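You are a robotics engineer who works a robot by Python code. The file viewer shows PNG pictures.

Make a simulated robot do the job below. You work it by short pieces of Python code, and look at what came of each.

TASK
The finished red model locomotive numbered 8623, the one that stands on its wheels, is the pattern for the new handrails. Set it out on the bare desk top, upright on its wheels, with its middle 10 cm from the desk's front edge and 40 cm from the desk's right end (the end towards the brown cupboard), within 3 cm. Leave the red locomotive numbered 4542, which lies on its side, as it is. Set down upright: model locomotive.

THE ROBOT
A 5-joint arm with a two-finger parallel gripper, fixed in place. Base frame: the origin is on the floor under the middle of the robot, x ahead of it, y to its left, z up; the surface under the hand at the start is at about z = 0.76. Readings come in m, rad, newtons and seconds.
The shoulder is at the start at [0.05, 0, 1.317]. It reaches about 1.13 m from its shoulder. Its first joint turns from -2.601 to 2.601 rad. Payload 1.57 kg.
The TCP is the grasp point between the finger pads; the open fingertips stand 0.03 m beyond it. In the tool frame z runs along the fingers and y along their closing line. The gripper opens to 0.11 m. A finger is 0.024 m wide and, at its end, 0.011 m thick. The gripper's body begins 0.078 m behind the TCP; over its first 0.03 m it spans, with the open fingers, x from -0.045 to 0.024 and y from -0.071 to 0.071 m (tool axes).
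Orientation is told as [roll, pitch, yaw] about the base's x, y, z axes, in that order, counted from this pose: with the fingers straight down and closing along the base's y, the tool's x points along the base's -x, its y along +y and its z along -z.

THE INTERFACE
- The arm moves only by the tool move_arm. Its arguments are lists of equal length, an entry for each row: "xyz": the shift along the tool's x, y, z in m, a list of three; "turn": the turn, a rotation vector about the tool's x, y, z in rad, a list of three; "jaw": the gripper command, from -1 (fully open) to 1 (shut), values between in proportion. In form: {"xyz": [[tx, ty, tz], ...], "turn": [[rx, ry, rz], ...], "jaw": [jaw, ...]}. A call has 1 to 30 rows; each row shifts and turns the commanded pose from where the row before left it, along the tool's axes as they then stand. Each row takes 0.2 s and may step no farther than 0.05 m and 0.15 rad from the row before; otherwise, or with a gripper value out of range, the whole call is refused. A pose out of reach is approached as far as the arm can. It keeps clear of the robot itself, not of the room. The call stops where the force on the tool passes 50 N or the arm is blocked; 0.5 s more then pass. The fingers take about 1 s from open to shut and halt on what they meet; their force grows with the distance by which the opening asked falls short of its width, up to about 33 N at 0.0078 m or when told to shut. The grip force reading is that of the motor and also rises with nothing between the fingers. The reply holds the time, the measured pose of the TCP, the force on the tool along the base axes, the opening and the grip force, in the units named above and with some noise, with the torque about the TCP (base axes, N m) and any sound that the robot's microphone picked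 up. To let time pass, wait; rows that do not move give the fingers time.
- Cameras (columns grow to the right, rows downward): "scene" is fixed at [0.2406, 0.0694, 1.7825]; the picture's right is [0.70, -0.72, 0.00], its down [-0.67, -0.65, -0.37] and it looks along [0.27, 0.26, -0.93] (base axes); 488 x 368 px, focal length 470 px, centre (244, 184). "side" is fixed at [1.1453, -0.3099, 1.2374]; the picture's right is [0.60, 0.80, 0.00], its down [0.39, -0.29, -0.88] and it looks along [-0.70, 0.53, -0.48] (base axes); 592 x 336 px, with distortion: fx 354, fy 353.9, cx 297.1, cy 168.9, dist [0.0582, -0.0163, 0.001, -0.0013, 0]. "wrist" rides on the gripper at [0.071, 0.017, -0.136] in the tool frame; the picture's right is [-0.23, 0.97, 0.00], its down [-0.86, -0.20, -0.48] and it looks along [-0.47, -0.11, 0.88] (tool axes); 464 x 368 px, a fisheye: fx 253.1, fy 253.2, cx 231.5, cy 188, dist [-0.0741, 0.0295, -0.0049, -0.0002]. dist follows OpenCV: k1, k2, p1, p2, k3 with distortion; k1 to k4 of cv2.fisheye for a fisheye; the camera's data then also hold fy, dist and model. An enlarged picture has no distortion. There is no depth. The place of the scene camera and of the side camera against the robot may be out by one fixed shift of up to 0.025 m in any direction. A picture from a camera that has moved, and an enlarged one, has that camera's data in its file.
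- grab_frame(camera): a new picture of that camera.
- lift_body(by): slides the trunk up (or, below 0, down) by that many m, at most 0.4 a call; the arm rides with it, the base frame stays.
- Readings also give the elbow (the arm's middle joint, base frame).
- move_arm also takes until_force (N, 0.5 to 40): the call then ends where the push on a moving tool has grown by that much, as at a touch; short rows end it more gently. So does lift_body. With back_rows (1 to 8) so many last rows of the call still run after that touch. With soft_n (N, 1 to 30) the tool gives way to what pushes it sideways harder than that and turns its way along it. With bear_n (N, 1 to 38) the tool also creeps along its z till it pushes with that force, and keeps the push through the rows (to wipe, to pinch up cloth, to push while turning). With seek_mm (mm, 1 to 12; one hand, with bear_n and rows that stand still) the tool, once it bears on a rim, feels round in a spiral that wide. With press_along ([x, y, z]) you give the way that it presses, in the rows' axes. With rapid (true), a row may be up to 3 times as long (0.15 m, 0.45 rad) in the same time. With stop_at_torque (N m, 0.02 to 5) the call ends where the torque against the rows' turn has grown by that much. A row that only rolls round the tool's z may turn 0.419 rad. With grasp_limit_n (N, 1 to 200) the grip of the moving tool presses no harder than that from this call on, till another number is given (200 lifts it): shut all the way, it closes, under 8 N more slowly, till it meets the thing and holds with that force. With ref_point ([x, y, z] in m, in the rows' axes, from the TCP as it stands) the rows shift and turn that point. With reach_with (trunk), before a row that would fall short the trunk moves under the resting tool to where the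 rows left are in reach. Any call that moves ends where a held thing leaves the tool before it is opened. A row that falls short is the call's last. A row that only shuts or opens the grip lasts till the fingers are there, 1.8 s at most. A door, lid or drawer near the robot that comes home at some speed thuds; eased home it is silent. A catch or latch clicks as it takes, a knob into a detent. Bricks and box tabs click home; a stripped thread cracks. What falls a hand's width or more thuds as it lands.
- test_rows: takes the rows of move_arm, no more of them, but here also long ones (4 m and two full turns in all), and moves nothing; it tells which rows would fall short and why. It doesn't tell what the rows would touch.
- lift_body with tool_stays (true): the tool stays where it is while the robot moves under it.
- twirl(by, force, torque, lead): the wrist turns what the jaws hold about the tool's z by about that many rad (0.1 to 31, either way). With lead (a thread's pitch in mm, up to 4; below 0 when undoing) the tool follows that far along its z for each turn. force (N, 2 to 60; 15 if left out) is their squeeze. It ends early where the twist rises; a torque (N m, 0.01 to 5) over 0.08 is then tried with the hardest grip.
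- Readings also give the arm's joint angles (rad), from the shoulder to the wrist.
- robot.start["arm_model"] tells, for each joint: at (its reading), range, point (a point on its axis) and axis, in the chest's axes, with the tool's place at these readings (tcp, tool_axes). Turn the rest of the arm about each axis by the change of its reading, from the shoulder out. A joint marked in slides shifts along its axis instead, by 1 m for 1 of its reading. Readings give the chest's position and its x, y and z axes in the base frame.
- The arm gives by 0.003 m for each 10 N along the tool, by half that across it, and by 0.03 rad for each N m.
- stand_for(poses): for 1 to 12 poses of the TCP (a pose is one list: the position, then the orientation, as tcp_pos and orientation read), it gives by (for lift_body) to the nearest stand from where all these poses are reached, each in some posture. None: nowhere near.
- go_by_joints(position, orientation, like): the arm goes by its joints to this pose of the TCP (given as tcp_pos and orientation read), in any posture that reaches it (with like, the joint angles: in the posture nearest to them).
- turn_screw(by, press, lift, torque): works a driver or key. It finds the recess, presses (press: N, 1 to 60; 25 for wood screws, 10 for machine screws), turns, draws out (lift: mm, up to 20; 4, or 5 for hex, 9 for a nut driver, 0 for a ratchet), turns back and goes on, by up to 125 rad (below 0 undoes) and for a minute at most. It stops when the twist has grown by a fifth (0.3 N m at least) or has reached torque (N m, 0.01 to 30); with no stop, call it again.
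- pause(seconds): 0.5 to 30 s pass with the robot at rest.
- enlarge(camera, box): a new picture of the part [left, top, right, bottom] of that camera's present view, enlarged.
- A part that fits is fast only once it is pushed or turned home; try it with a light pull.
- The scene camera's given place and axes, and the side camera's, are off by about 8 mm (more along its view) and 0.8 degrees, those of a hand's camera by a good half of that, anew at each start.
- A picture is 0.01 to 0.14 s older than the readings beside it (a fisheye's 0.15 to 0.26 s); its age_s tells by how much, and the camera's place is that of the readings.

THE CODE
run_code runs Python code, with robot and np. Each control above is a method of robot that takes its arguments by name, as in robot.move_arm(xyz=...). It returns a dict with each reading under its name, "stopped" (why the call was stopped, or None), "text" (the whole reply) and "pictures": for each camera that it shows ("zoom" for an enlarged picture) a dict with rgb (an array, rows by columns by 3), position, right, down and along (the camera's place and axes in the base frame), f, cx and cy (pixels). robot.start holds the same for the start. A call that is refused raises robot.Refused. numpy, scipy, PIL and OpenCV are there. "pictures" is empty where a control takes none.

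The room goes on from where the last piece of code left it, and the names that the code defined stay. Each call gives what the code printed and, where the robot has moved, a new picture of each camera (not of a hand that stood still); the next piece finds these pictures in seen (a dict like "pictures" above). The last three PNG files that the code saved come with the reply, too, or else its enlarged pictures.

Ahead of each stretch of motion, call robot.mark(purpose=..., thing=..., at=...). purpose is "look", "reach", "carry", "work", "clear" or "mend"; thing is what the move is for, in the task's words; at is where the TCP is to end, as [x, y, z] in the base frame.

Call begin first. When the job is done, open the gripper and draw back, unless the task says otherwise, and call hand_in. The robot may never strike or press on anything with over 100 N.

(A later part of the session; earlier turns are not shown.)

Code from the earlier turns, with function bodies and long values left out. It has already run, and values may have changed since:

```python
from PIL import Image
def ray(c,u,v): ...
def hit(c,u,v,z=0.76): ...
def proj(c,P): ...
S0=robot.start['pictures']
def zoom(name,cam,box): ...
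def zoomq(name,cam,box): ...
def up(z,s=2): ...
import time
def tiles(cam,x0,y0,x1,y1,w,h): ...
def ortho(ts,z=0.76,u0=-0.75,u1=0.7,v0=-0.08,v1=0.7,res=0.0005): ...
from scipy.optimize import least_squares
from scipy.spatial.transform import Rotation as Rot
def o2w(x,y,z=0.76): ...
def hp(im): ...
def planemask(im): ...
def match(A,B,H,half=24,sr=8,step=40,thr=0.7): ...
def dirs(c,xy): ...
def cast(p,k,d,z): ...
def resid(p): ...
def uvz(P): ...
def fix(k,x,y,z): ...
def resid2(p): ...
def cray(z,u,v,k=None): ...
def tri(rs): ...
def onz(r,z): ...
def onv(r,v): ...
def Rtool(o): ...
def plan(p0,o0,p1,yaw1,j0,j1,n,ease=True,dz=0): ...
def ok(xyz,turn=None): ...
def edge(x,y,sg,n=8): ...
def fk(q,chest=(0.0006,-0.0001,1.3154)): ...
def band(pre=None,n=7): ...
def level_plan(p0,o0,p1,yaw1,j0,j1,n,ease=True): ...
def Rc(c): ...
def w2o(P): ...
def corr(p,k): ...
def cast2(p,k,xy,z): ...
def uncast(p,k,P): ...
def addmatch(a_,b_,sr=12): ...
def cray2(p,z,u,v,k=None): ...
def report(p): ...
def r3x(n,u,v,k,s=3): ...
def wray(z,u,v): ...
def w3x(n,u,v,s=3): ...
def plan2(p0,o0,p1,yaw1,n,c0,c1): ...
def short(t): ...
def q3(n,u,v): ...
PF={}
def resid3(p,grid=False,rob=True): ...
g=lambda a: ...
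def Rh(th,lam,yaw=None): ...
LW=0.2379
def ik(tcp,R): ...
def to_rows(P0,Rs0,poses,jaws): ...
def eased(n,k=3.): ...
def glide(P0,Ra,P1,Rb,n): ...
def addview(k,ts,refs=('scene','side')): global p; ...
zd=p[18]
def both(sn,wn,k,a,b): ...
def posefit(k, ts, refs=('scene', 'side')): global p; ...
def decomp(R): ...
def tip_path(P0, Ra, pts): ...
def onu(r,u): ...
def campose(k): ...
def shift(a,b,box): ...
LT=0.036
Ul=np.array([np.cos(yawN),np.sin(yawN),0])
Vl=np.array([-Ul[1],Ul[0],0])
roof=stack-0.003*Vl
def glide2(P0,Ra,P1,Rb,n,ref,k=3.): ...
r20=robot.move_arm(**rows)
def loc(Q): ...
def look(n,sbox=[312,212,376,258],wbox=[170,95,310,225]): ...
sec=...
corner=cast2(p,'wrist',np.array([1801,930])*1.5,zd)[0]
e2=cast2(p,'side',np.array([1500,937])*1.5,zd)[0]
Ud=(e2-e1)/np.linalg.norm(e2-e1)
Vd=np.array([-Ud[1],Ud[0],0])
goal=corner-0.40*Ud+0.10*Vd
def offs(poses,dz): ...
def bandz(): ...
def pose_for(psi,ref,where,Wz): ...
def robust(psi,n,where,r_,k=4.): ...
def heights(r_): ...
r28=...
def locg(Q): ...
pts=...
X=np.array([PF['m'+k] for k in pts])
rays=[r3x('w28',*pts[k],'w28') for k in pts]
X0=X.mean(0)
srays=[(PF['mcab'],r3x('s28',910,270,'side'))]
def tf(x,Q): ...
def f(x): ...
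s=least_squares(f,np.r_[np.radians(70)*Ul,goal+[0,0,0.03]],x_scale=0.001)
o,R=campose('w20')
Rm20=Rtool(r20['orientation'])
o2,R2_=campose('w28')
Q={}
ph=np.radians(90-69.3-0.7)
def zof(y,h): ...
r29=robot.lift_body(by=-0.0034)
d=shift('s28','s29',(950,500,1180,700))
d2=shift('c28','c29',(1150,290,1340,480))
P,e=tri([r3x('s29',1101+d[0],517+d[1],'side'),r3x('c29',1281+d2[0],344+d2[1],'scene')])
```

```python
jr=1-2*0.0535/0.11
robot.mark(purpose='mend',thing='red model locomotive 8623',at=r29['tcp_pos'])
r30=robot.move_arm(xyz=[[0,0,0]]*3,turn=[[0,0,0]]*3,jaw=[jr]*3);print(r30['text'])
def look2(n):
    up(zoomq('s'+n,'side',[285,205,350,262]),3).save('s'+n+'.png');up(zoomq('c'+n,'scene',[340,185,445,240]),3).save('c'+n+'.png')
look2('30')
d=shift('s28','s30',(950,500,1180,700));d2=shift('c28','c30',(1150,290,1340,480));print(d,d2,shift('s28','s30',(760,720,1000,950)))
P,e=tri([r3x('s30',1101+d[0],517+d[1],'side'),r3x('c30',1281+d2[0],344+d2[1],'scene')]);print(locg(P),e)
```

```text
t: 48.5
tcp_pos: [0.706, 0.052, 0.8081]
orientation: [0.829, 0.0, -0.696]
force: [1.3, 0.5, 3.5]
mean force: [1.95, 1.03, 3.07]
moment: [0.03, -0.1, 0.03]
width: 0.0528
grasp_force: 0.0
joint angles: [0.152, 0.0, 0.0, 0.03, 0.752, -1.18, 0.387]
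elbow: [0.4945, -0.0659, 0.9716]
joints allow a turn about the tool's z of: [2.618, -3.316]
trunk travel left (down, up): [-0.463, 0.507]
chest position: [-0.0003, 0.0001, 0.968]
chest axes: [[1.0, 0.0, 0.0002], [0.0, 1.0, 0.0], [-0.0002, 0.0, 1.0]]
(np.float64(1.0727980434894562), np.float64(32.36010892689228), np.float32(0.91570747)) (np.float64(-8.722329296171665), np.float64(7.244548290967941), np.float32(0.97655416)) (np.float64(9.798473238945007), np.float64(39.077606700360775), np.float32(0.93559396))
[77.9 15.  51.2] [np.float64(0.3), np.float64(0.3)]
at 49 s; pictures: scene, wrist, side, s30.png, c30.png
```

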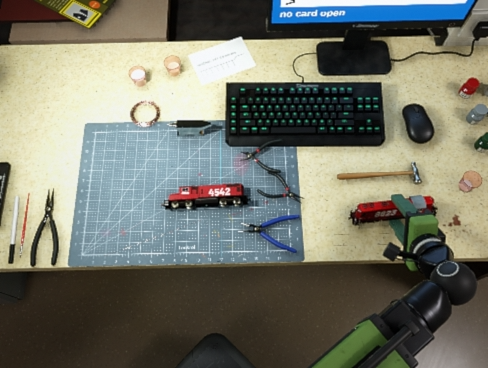

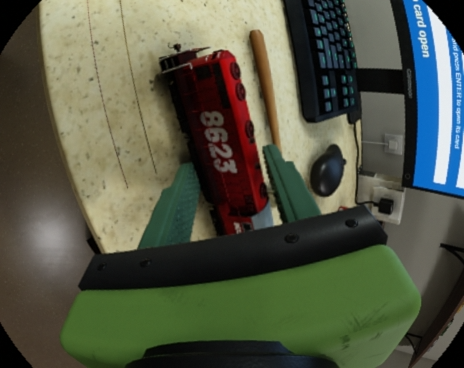

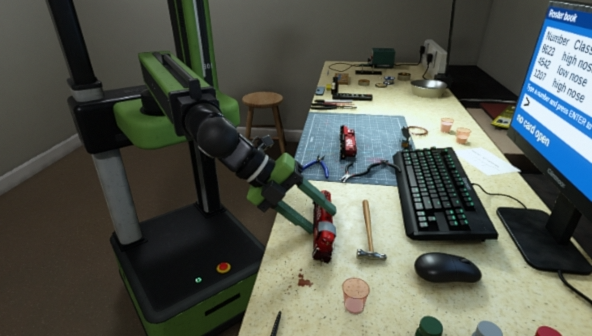

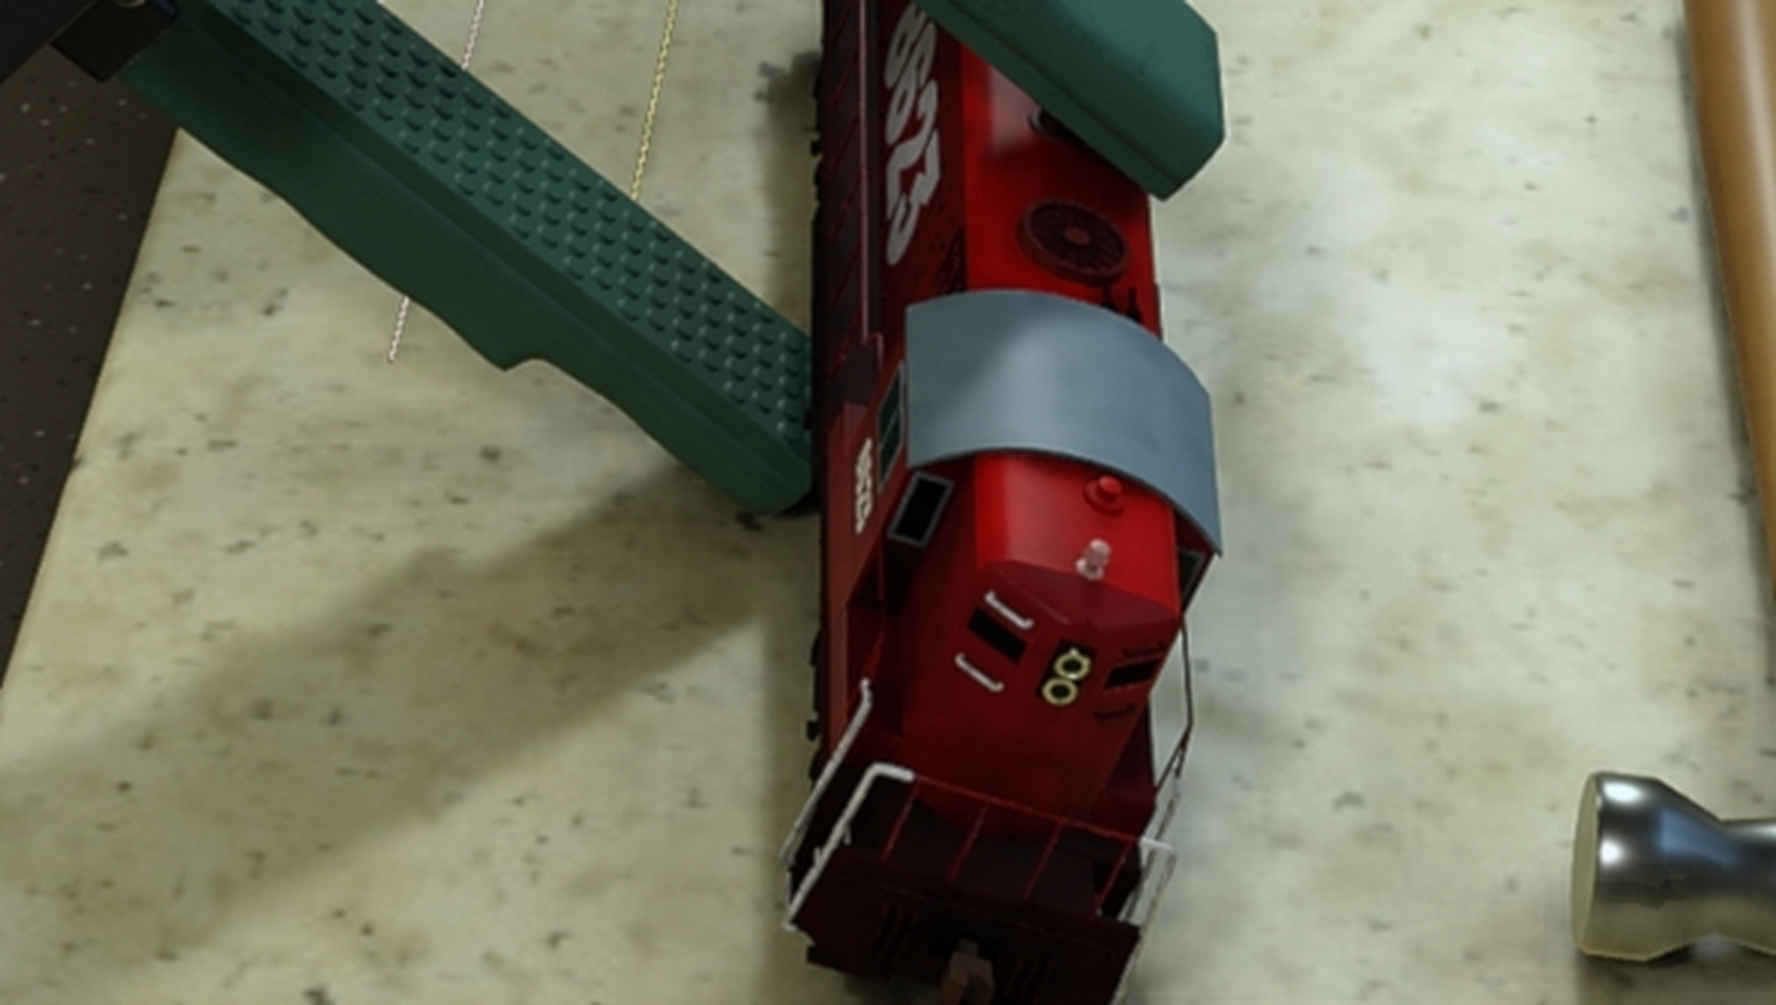

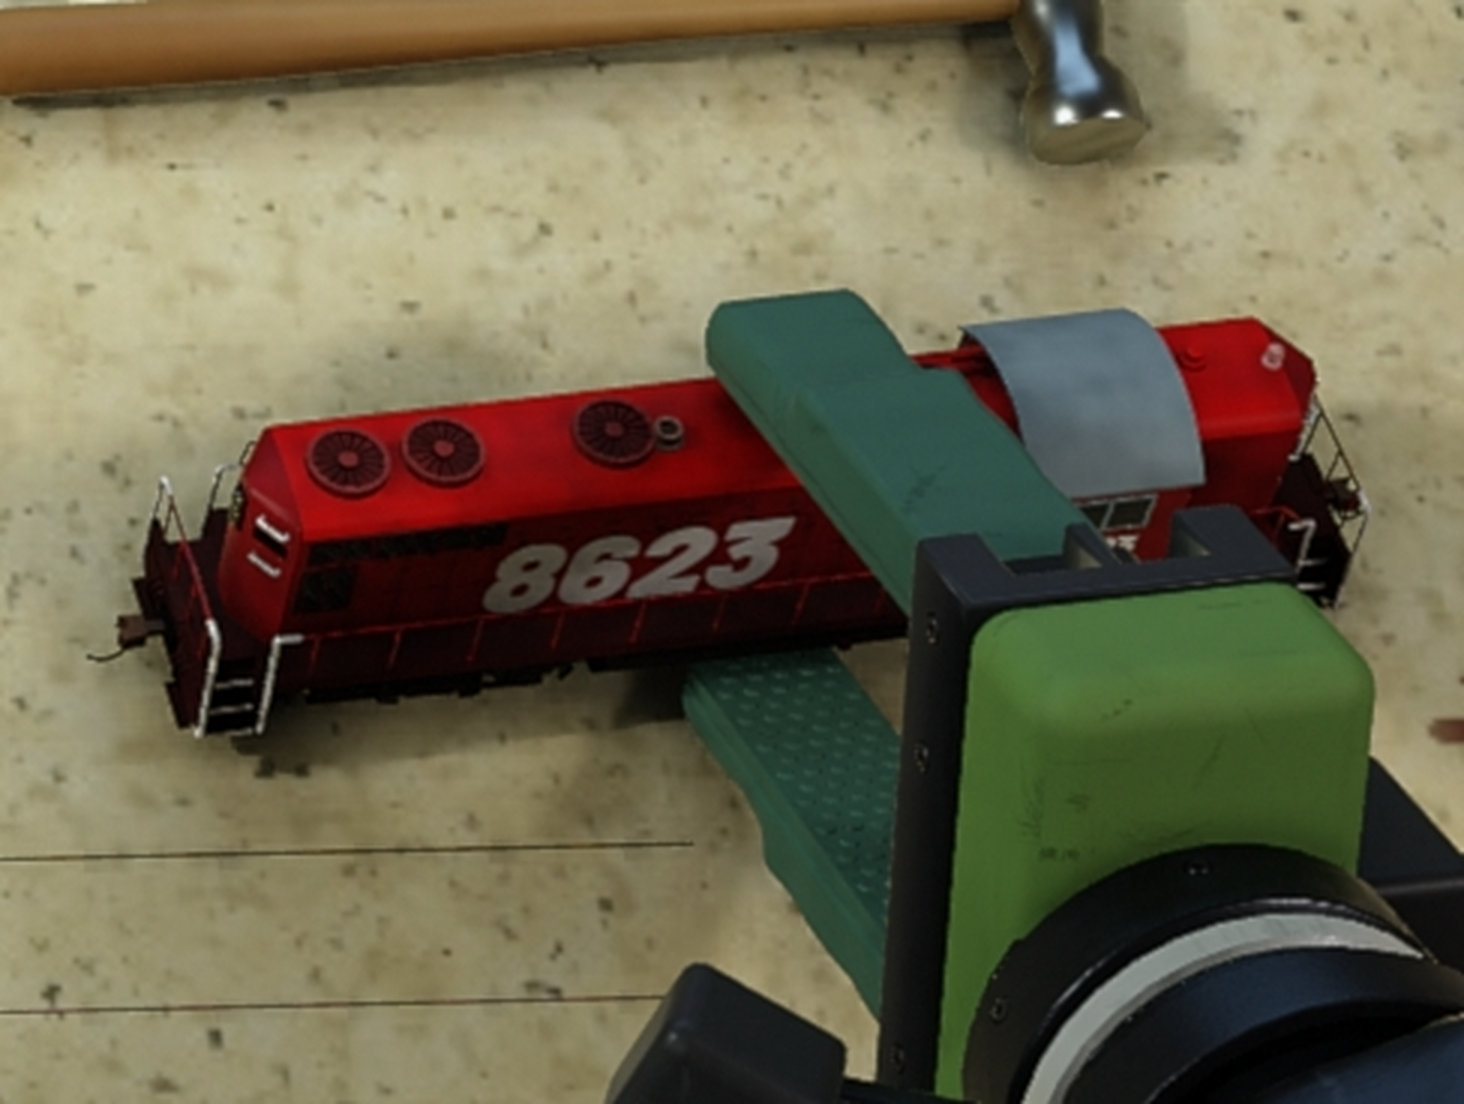

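```python
Pc=np.array(r29['tcp_pos']);Rcm=Rtool(r29['orientation']);Et=np.array([0,-0.037,LT])
def tip_path2(P0,Ra,pts):
    from scipy.optimize import brentq
    Wz=(P0-LW*Ra[:,2])[2];E0=P0+Ra@Et;out=[]
    for dv,dz in pts:
        Rf=lambda a:Rot.from_rotvec(a*Ul).as_matrix()@Ra
        a=brentq(lambda a:Wz+(Rf(a)@(Et+[0,0,LW]))[2]-(E0[2]+dz),-0.3,0.3)
        R=Rf(a);out.append((E0+dv*Vl+[0,0,dz]-R@Et,R))
    return out
pts_=np.array([(-1,0.2),(-2.4,0.4),(-3.8,0.6),(-5.2,0.8),(-6.7,1.2),(-8.2,1.9),(-9.8,2.8),(-11.4,4.0),(-13,5.5)])/1000
poses=tip_path2(Pc,Rcm,pts_);rows=to_rows(Pc,Rcm,poses,[jr]*len(poses));tx=robot.test_rows(**rows)['text'];print(tx,ik(*poses[-1]))
assert tx.startswith('every')
robot.mark(purpose='clear',thing='red model locomotive 8623',at=poses[-1][0].tolist())
r31=robot.move_arm(**rows);print(r31['text']);Pc,Rcm=poses[-1]
time.sleep(1.0)
look2('31')
```

```text
every row is in reach {'ext': np.float64(0.02), 'q6': np.float64(-1.188), 'Wz': np.float64(0.9676), 'Wuv': array([ 0.2246, -0.1129])}
t: 50.7
tcp_pos: [0.6977, 0.0402, 0.8114]
orientation: [0.862, 0.006, -0.695]
force: [0.1, -0.4, -0.4]
moment: [0.01, -0.01, -0.03]
width: 0.0535
grasp_force: 0.0
joint angles: [0.185, 0.0, 0.0, 0.021, 0.794, -1.194, 0.354]
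elbow: [0.482, -0.0808, 0.9666]
joints allow a turn about the tool's z of: [2.618, -3.316]
trunk travel left (down, up): [-0.463, 0.507]
chest position: [-0.0007, -0.0003, 0.9673]
chest axes: [[1.0, 0.0, 0.0001], [0.0, 1.0, 0.0], [-0.0001, 0.0, 1.0]]
at 51 s; pictures: scene, wrist, side, s31.png, c31.png
```

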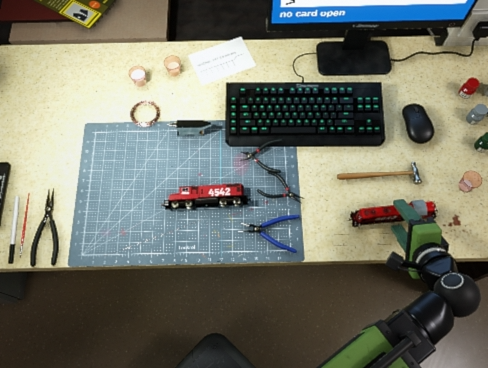

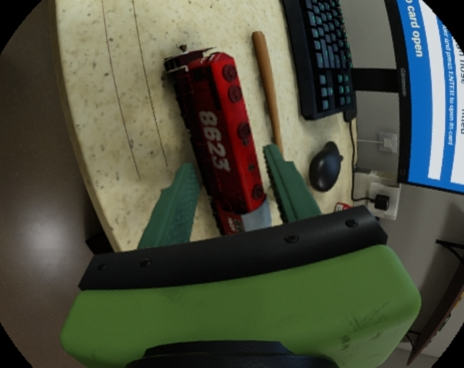

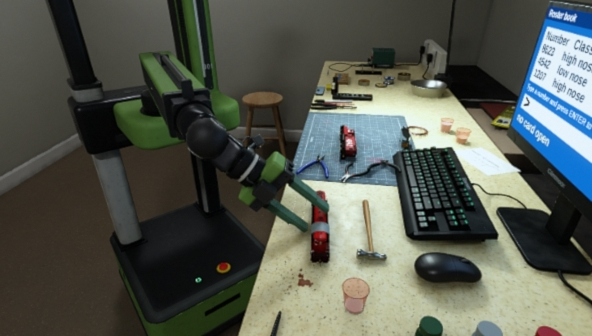

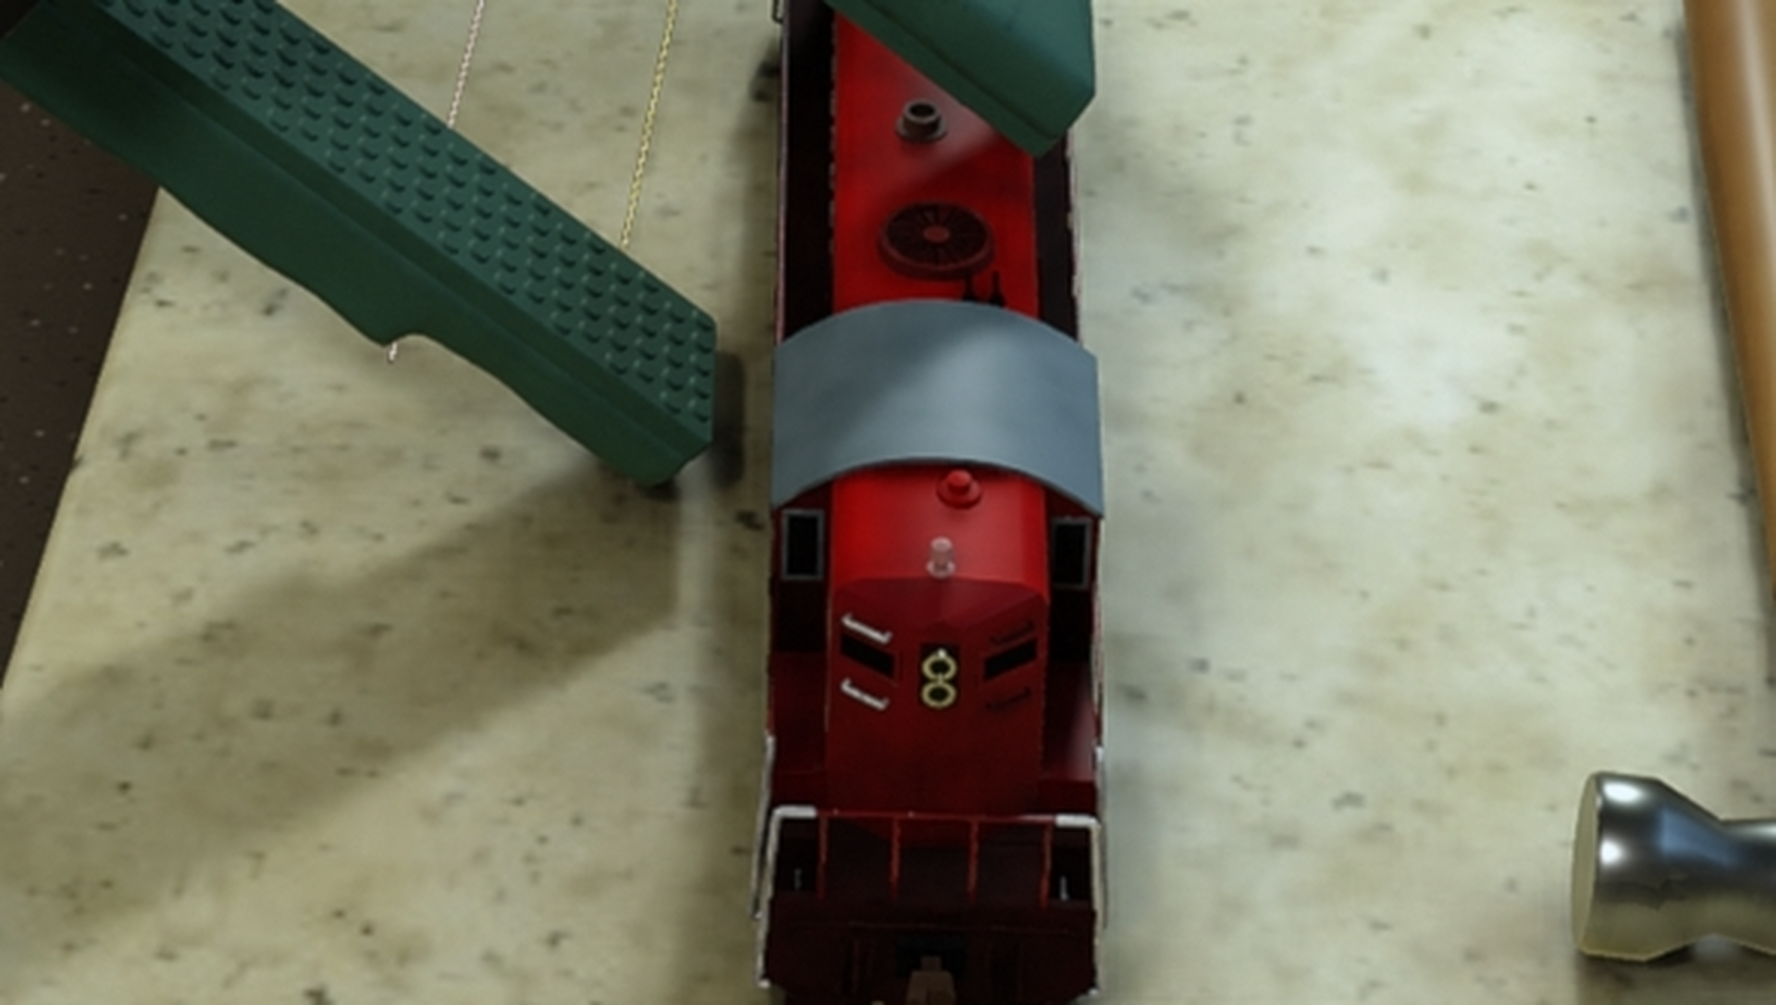

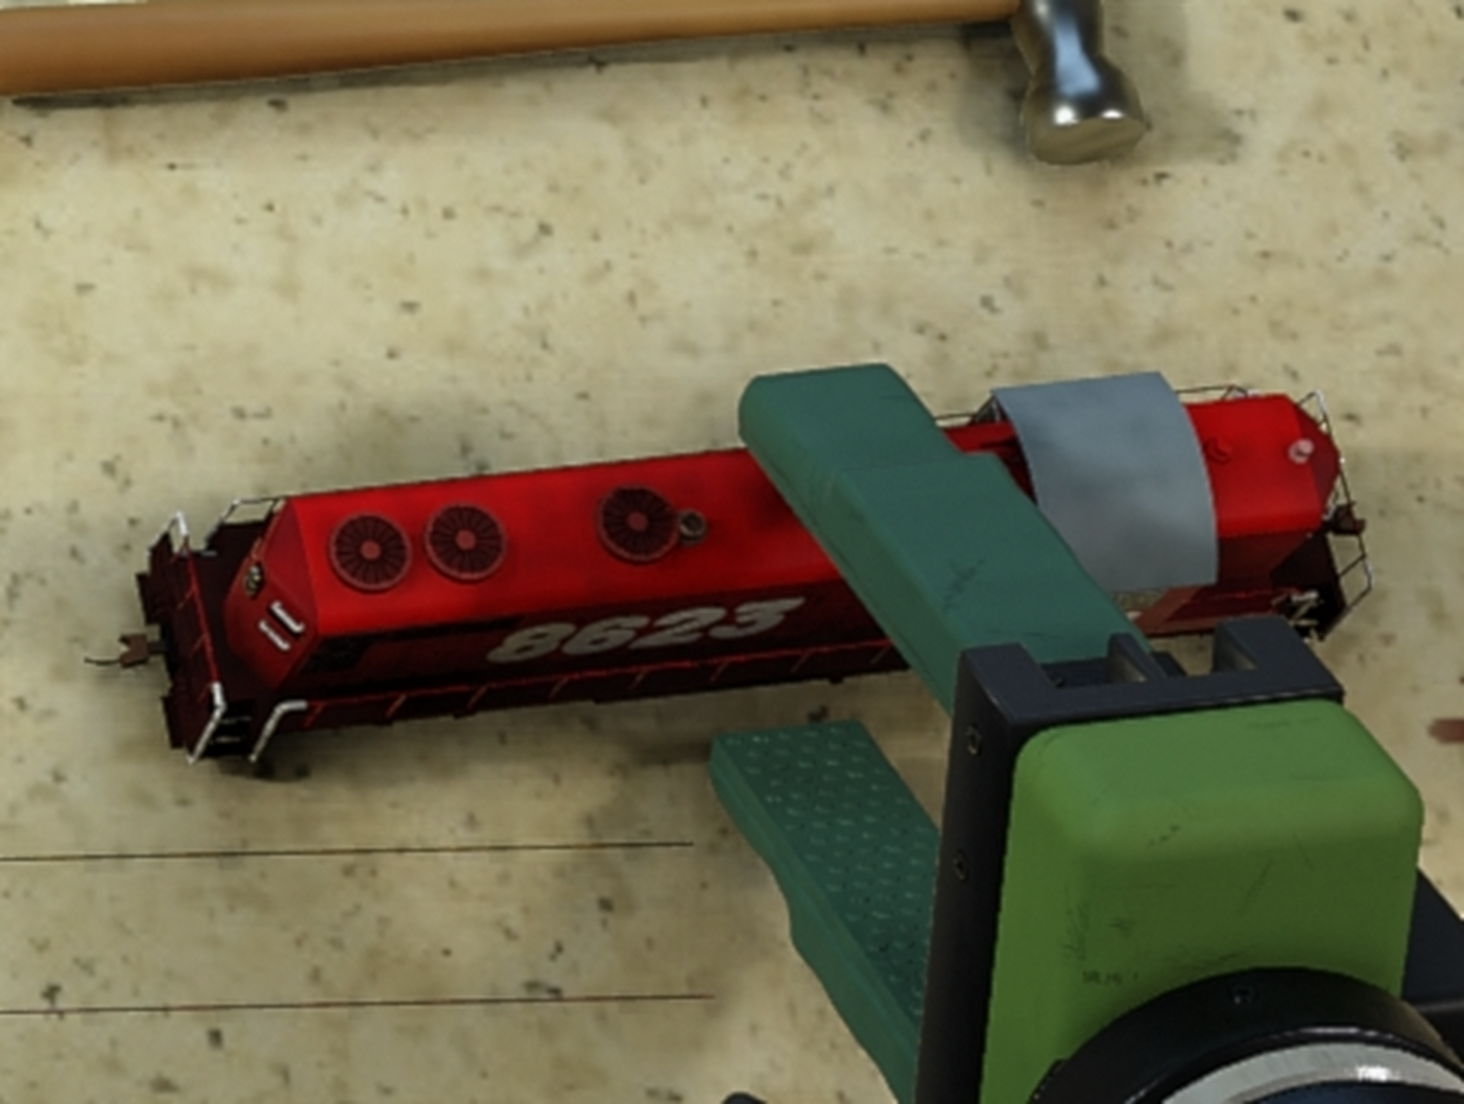

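```python
robot.mark(purpose='clear',thing='red model locomotive 8623',at=(np.array(r31['tcp_pos'])+[0,0,0.2]).tolist())
r32=robot.lift_body(by=0.2);print(r32['tcp_pos'],r32['force'],r32['stopped'])
r33=robot.move_arm(xyz=[[0,0,0]],turn=[[0,0,0]],jaw=[-1]);print(r33['text'])
up(zoomq('sF','side',[280,185,400,290]),3).save('sF.png');up(zoomq('cF','scene',[340,185,445,240]),3).save('cF.png')
a=robot.grab_frame(camera='side')['pictures']['side']['rgb'];b=S0['side']['rgb']
Image.fromarray(np.vstack([b,a])).resize((1184,1344),Image.LANCZOS).save('ba.png')
```

```text
[0.6952, 0.0398, 1.0121] [0.3, 0.1, 0.1] None
t: 54.4
tcp_pos: [0.695, 0.0398, 1.0125]
orientation: [0.864, 0.007, -0.697]
force: [-0.1, 0.4, 0.1]
mean force: [0.16, -0.1, -0.23]
moment: [0.02, 0.01, -0.01]
width: 0.1095
grasp_force: 0.0
joint angles: [0.185, 0.0, 0.0, 0.019, 0.798, -1.194, 0.353]
elbow: [0.4837, -0.0815, 1.1694]
joints allow a turn about the tool's z of: [2.618, -3.316]
trunk travel left (down, up): [-0.663, 0.307]
chest position: [-0.0001, -0.0013, 1.1683]
chest axes: [[1.0, 0.0, 0.0001], [0.0, 1.0, 0.0], [-0.0001, 0.0, 1.0]]
at 54 s; pictures: scene, wrist, side, sF.png, cF.png, ba.png
```

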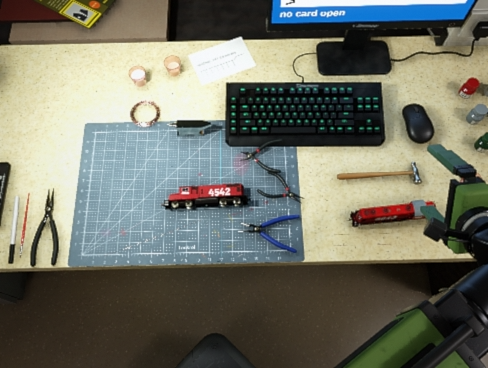

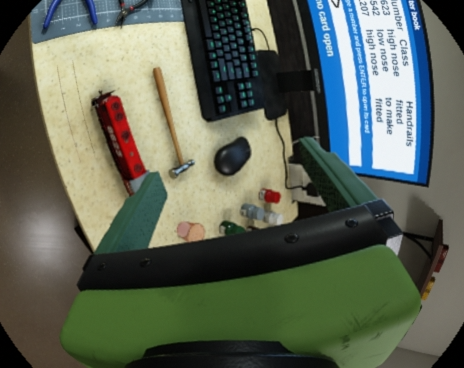

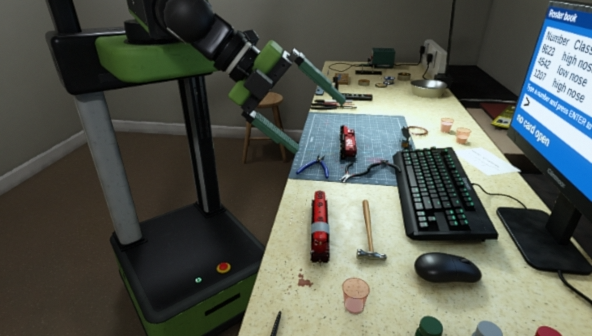

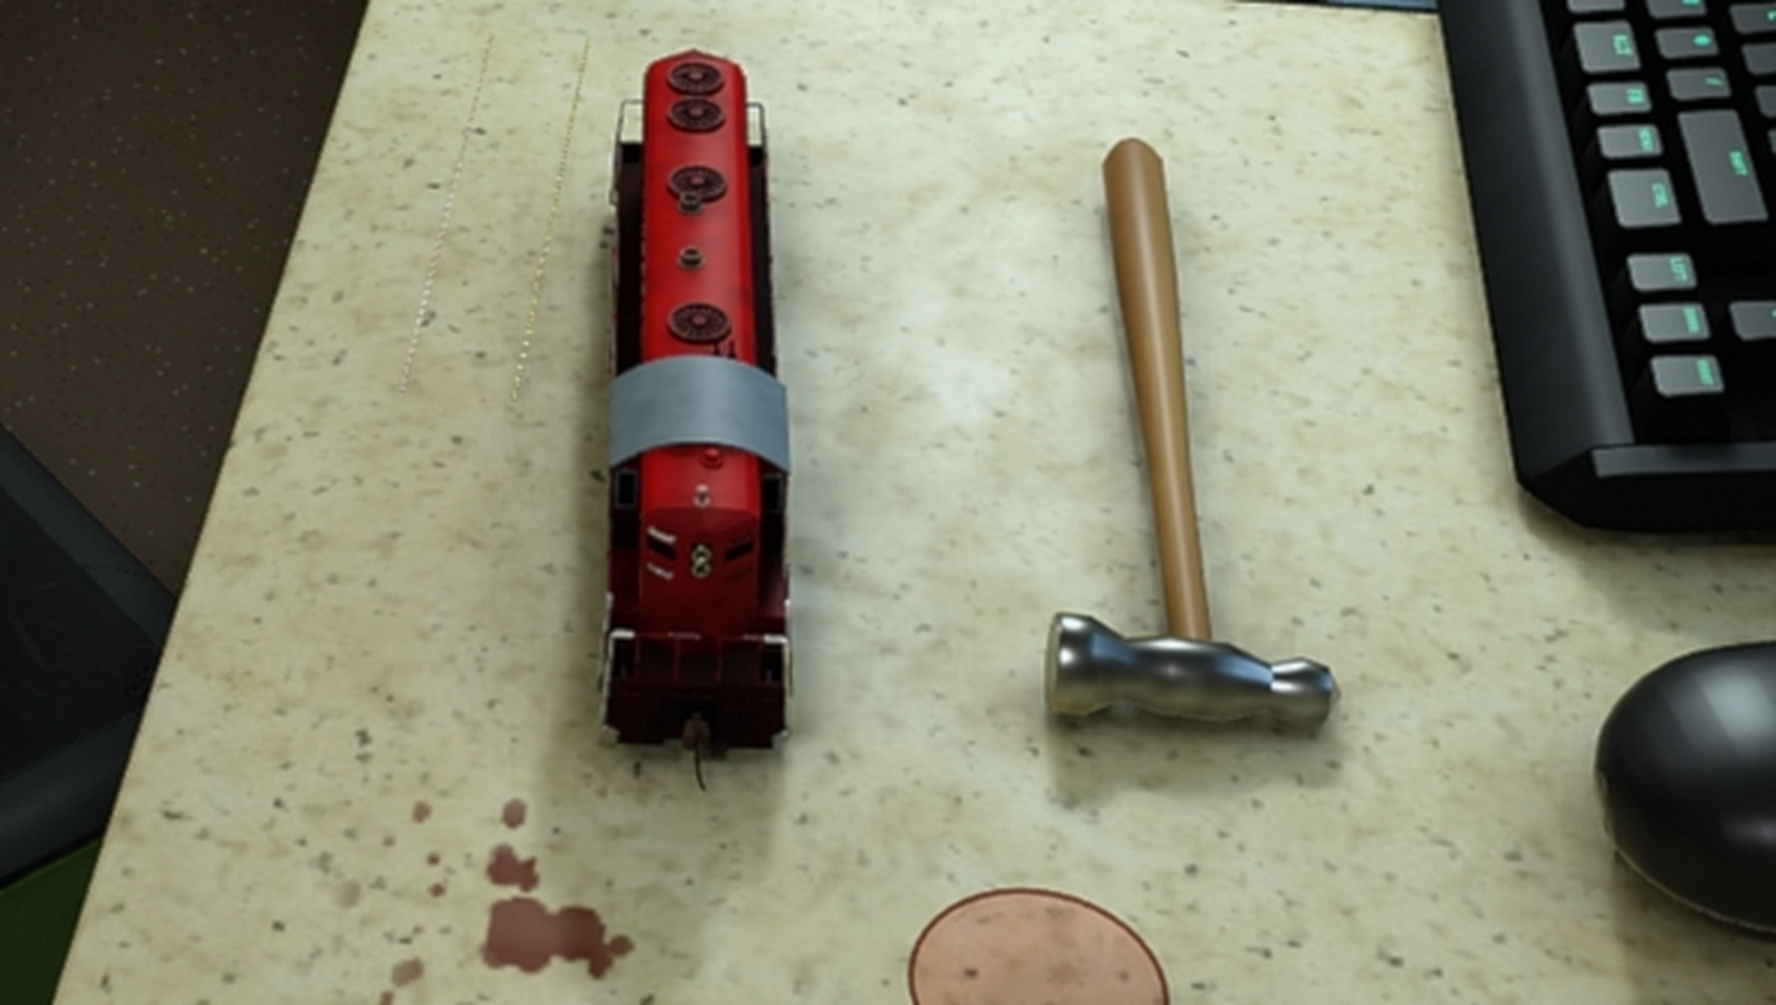

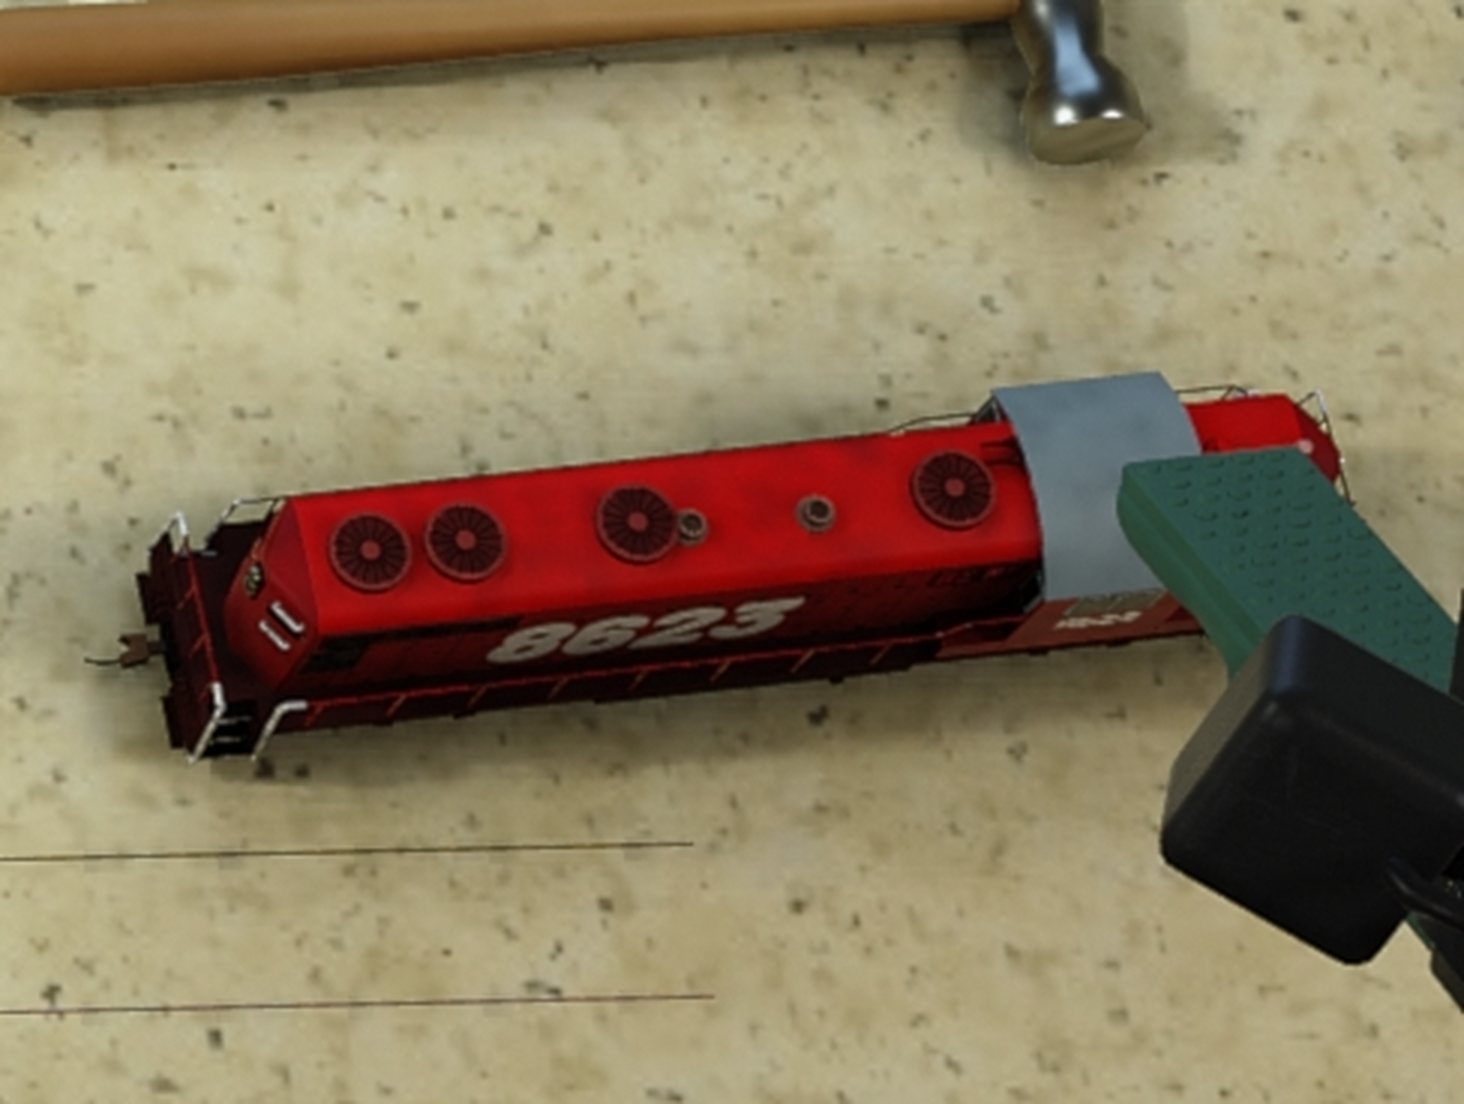

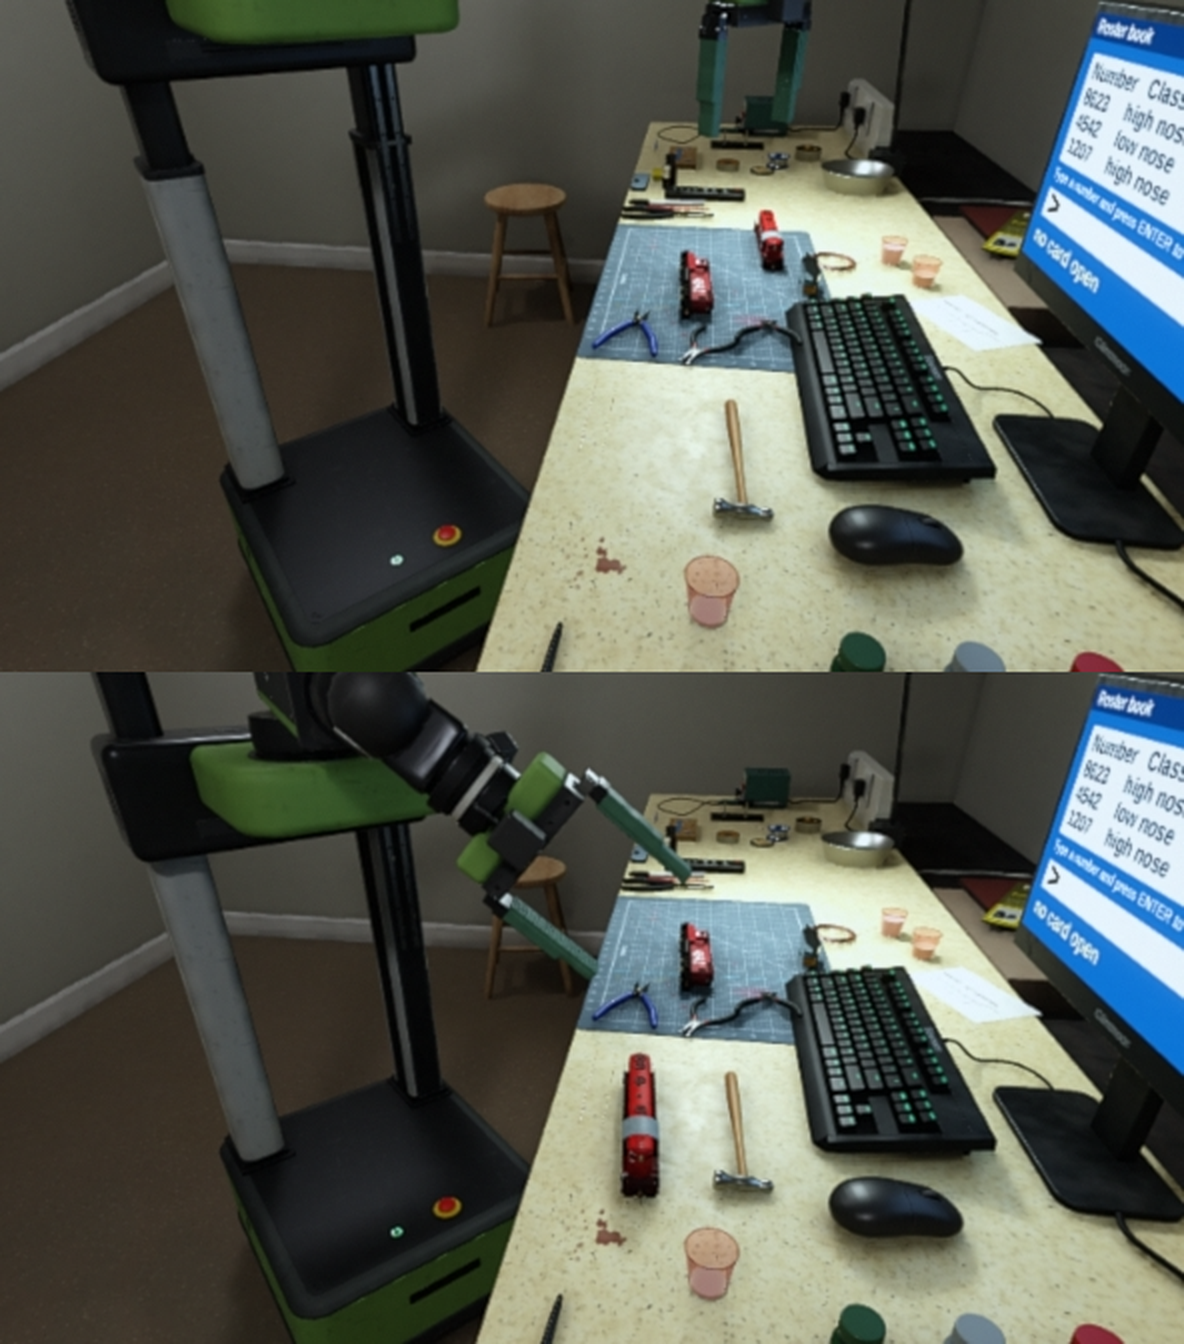

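```python
f1,_=tri([r3x('sF',696,76,'side'),r3x('cF',371,550,'scene')]);f4,_=tri([r3x('sF',699,320,'side'),r3x('cF',955,487,'scene')])
mid=f1+(f4-f1)*(0.0699/0.092)
print('from front edge',(mid-e2)@Vd,'from right end',(corner-mid)@Ud,'fan heights',f1[2]-zd,f4[2]-zd)
```

```text
from front edge 0.09959215402254433 from right end 0.3985633384960049 fan heights 0.05035487974279651 0.050393026323637624
at 54 s; pictures: none, as the robot has not moved
```

Request:
hand_in()

```text
Handed in.
```

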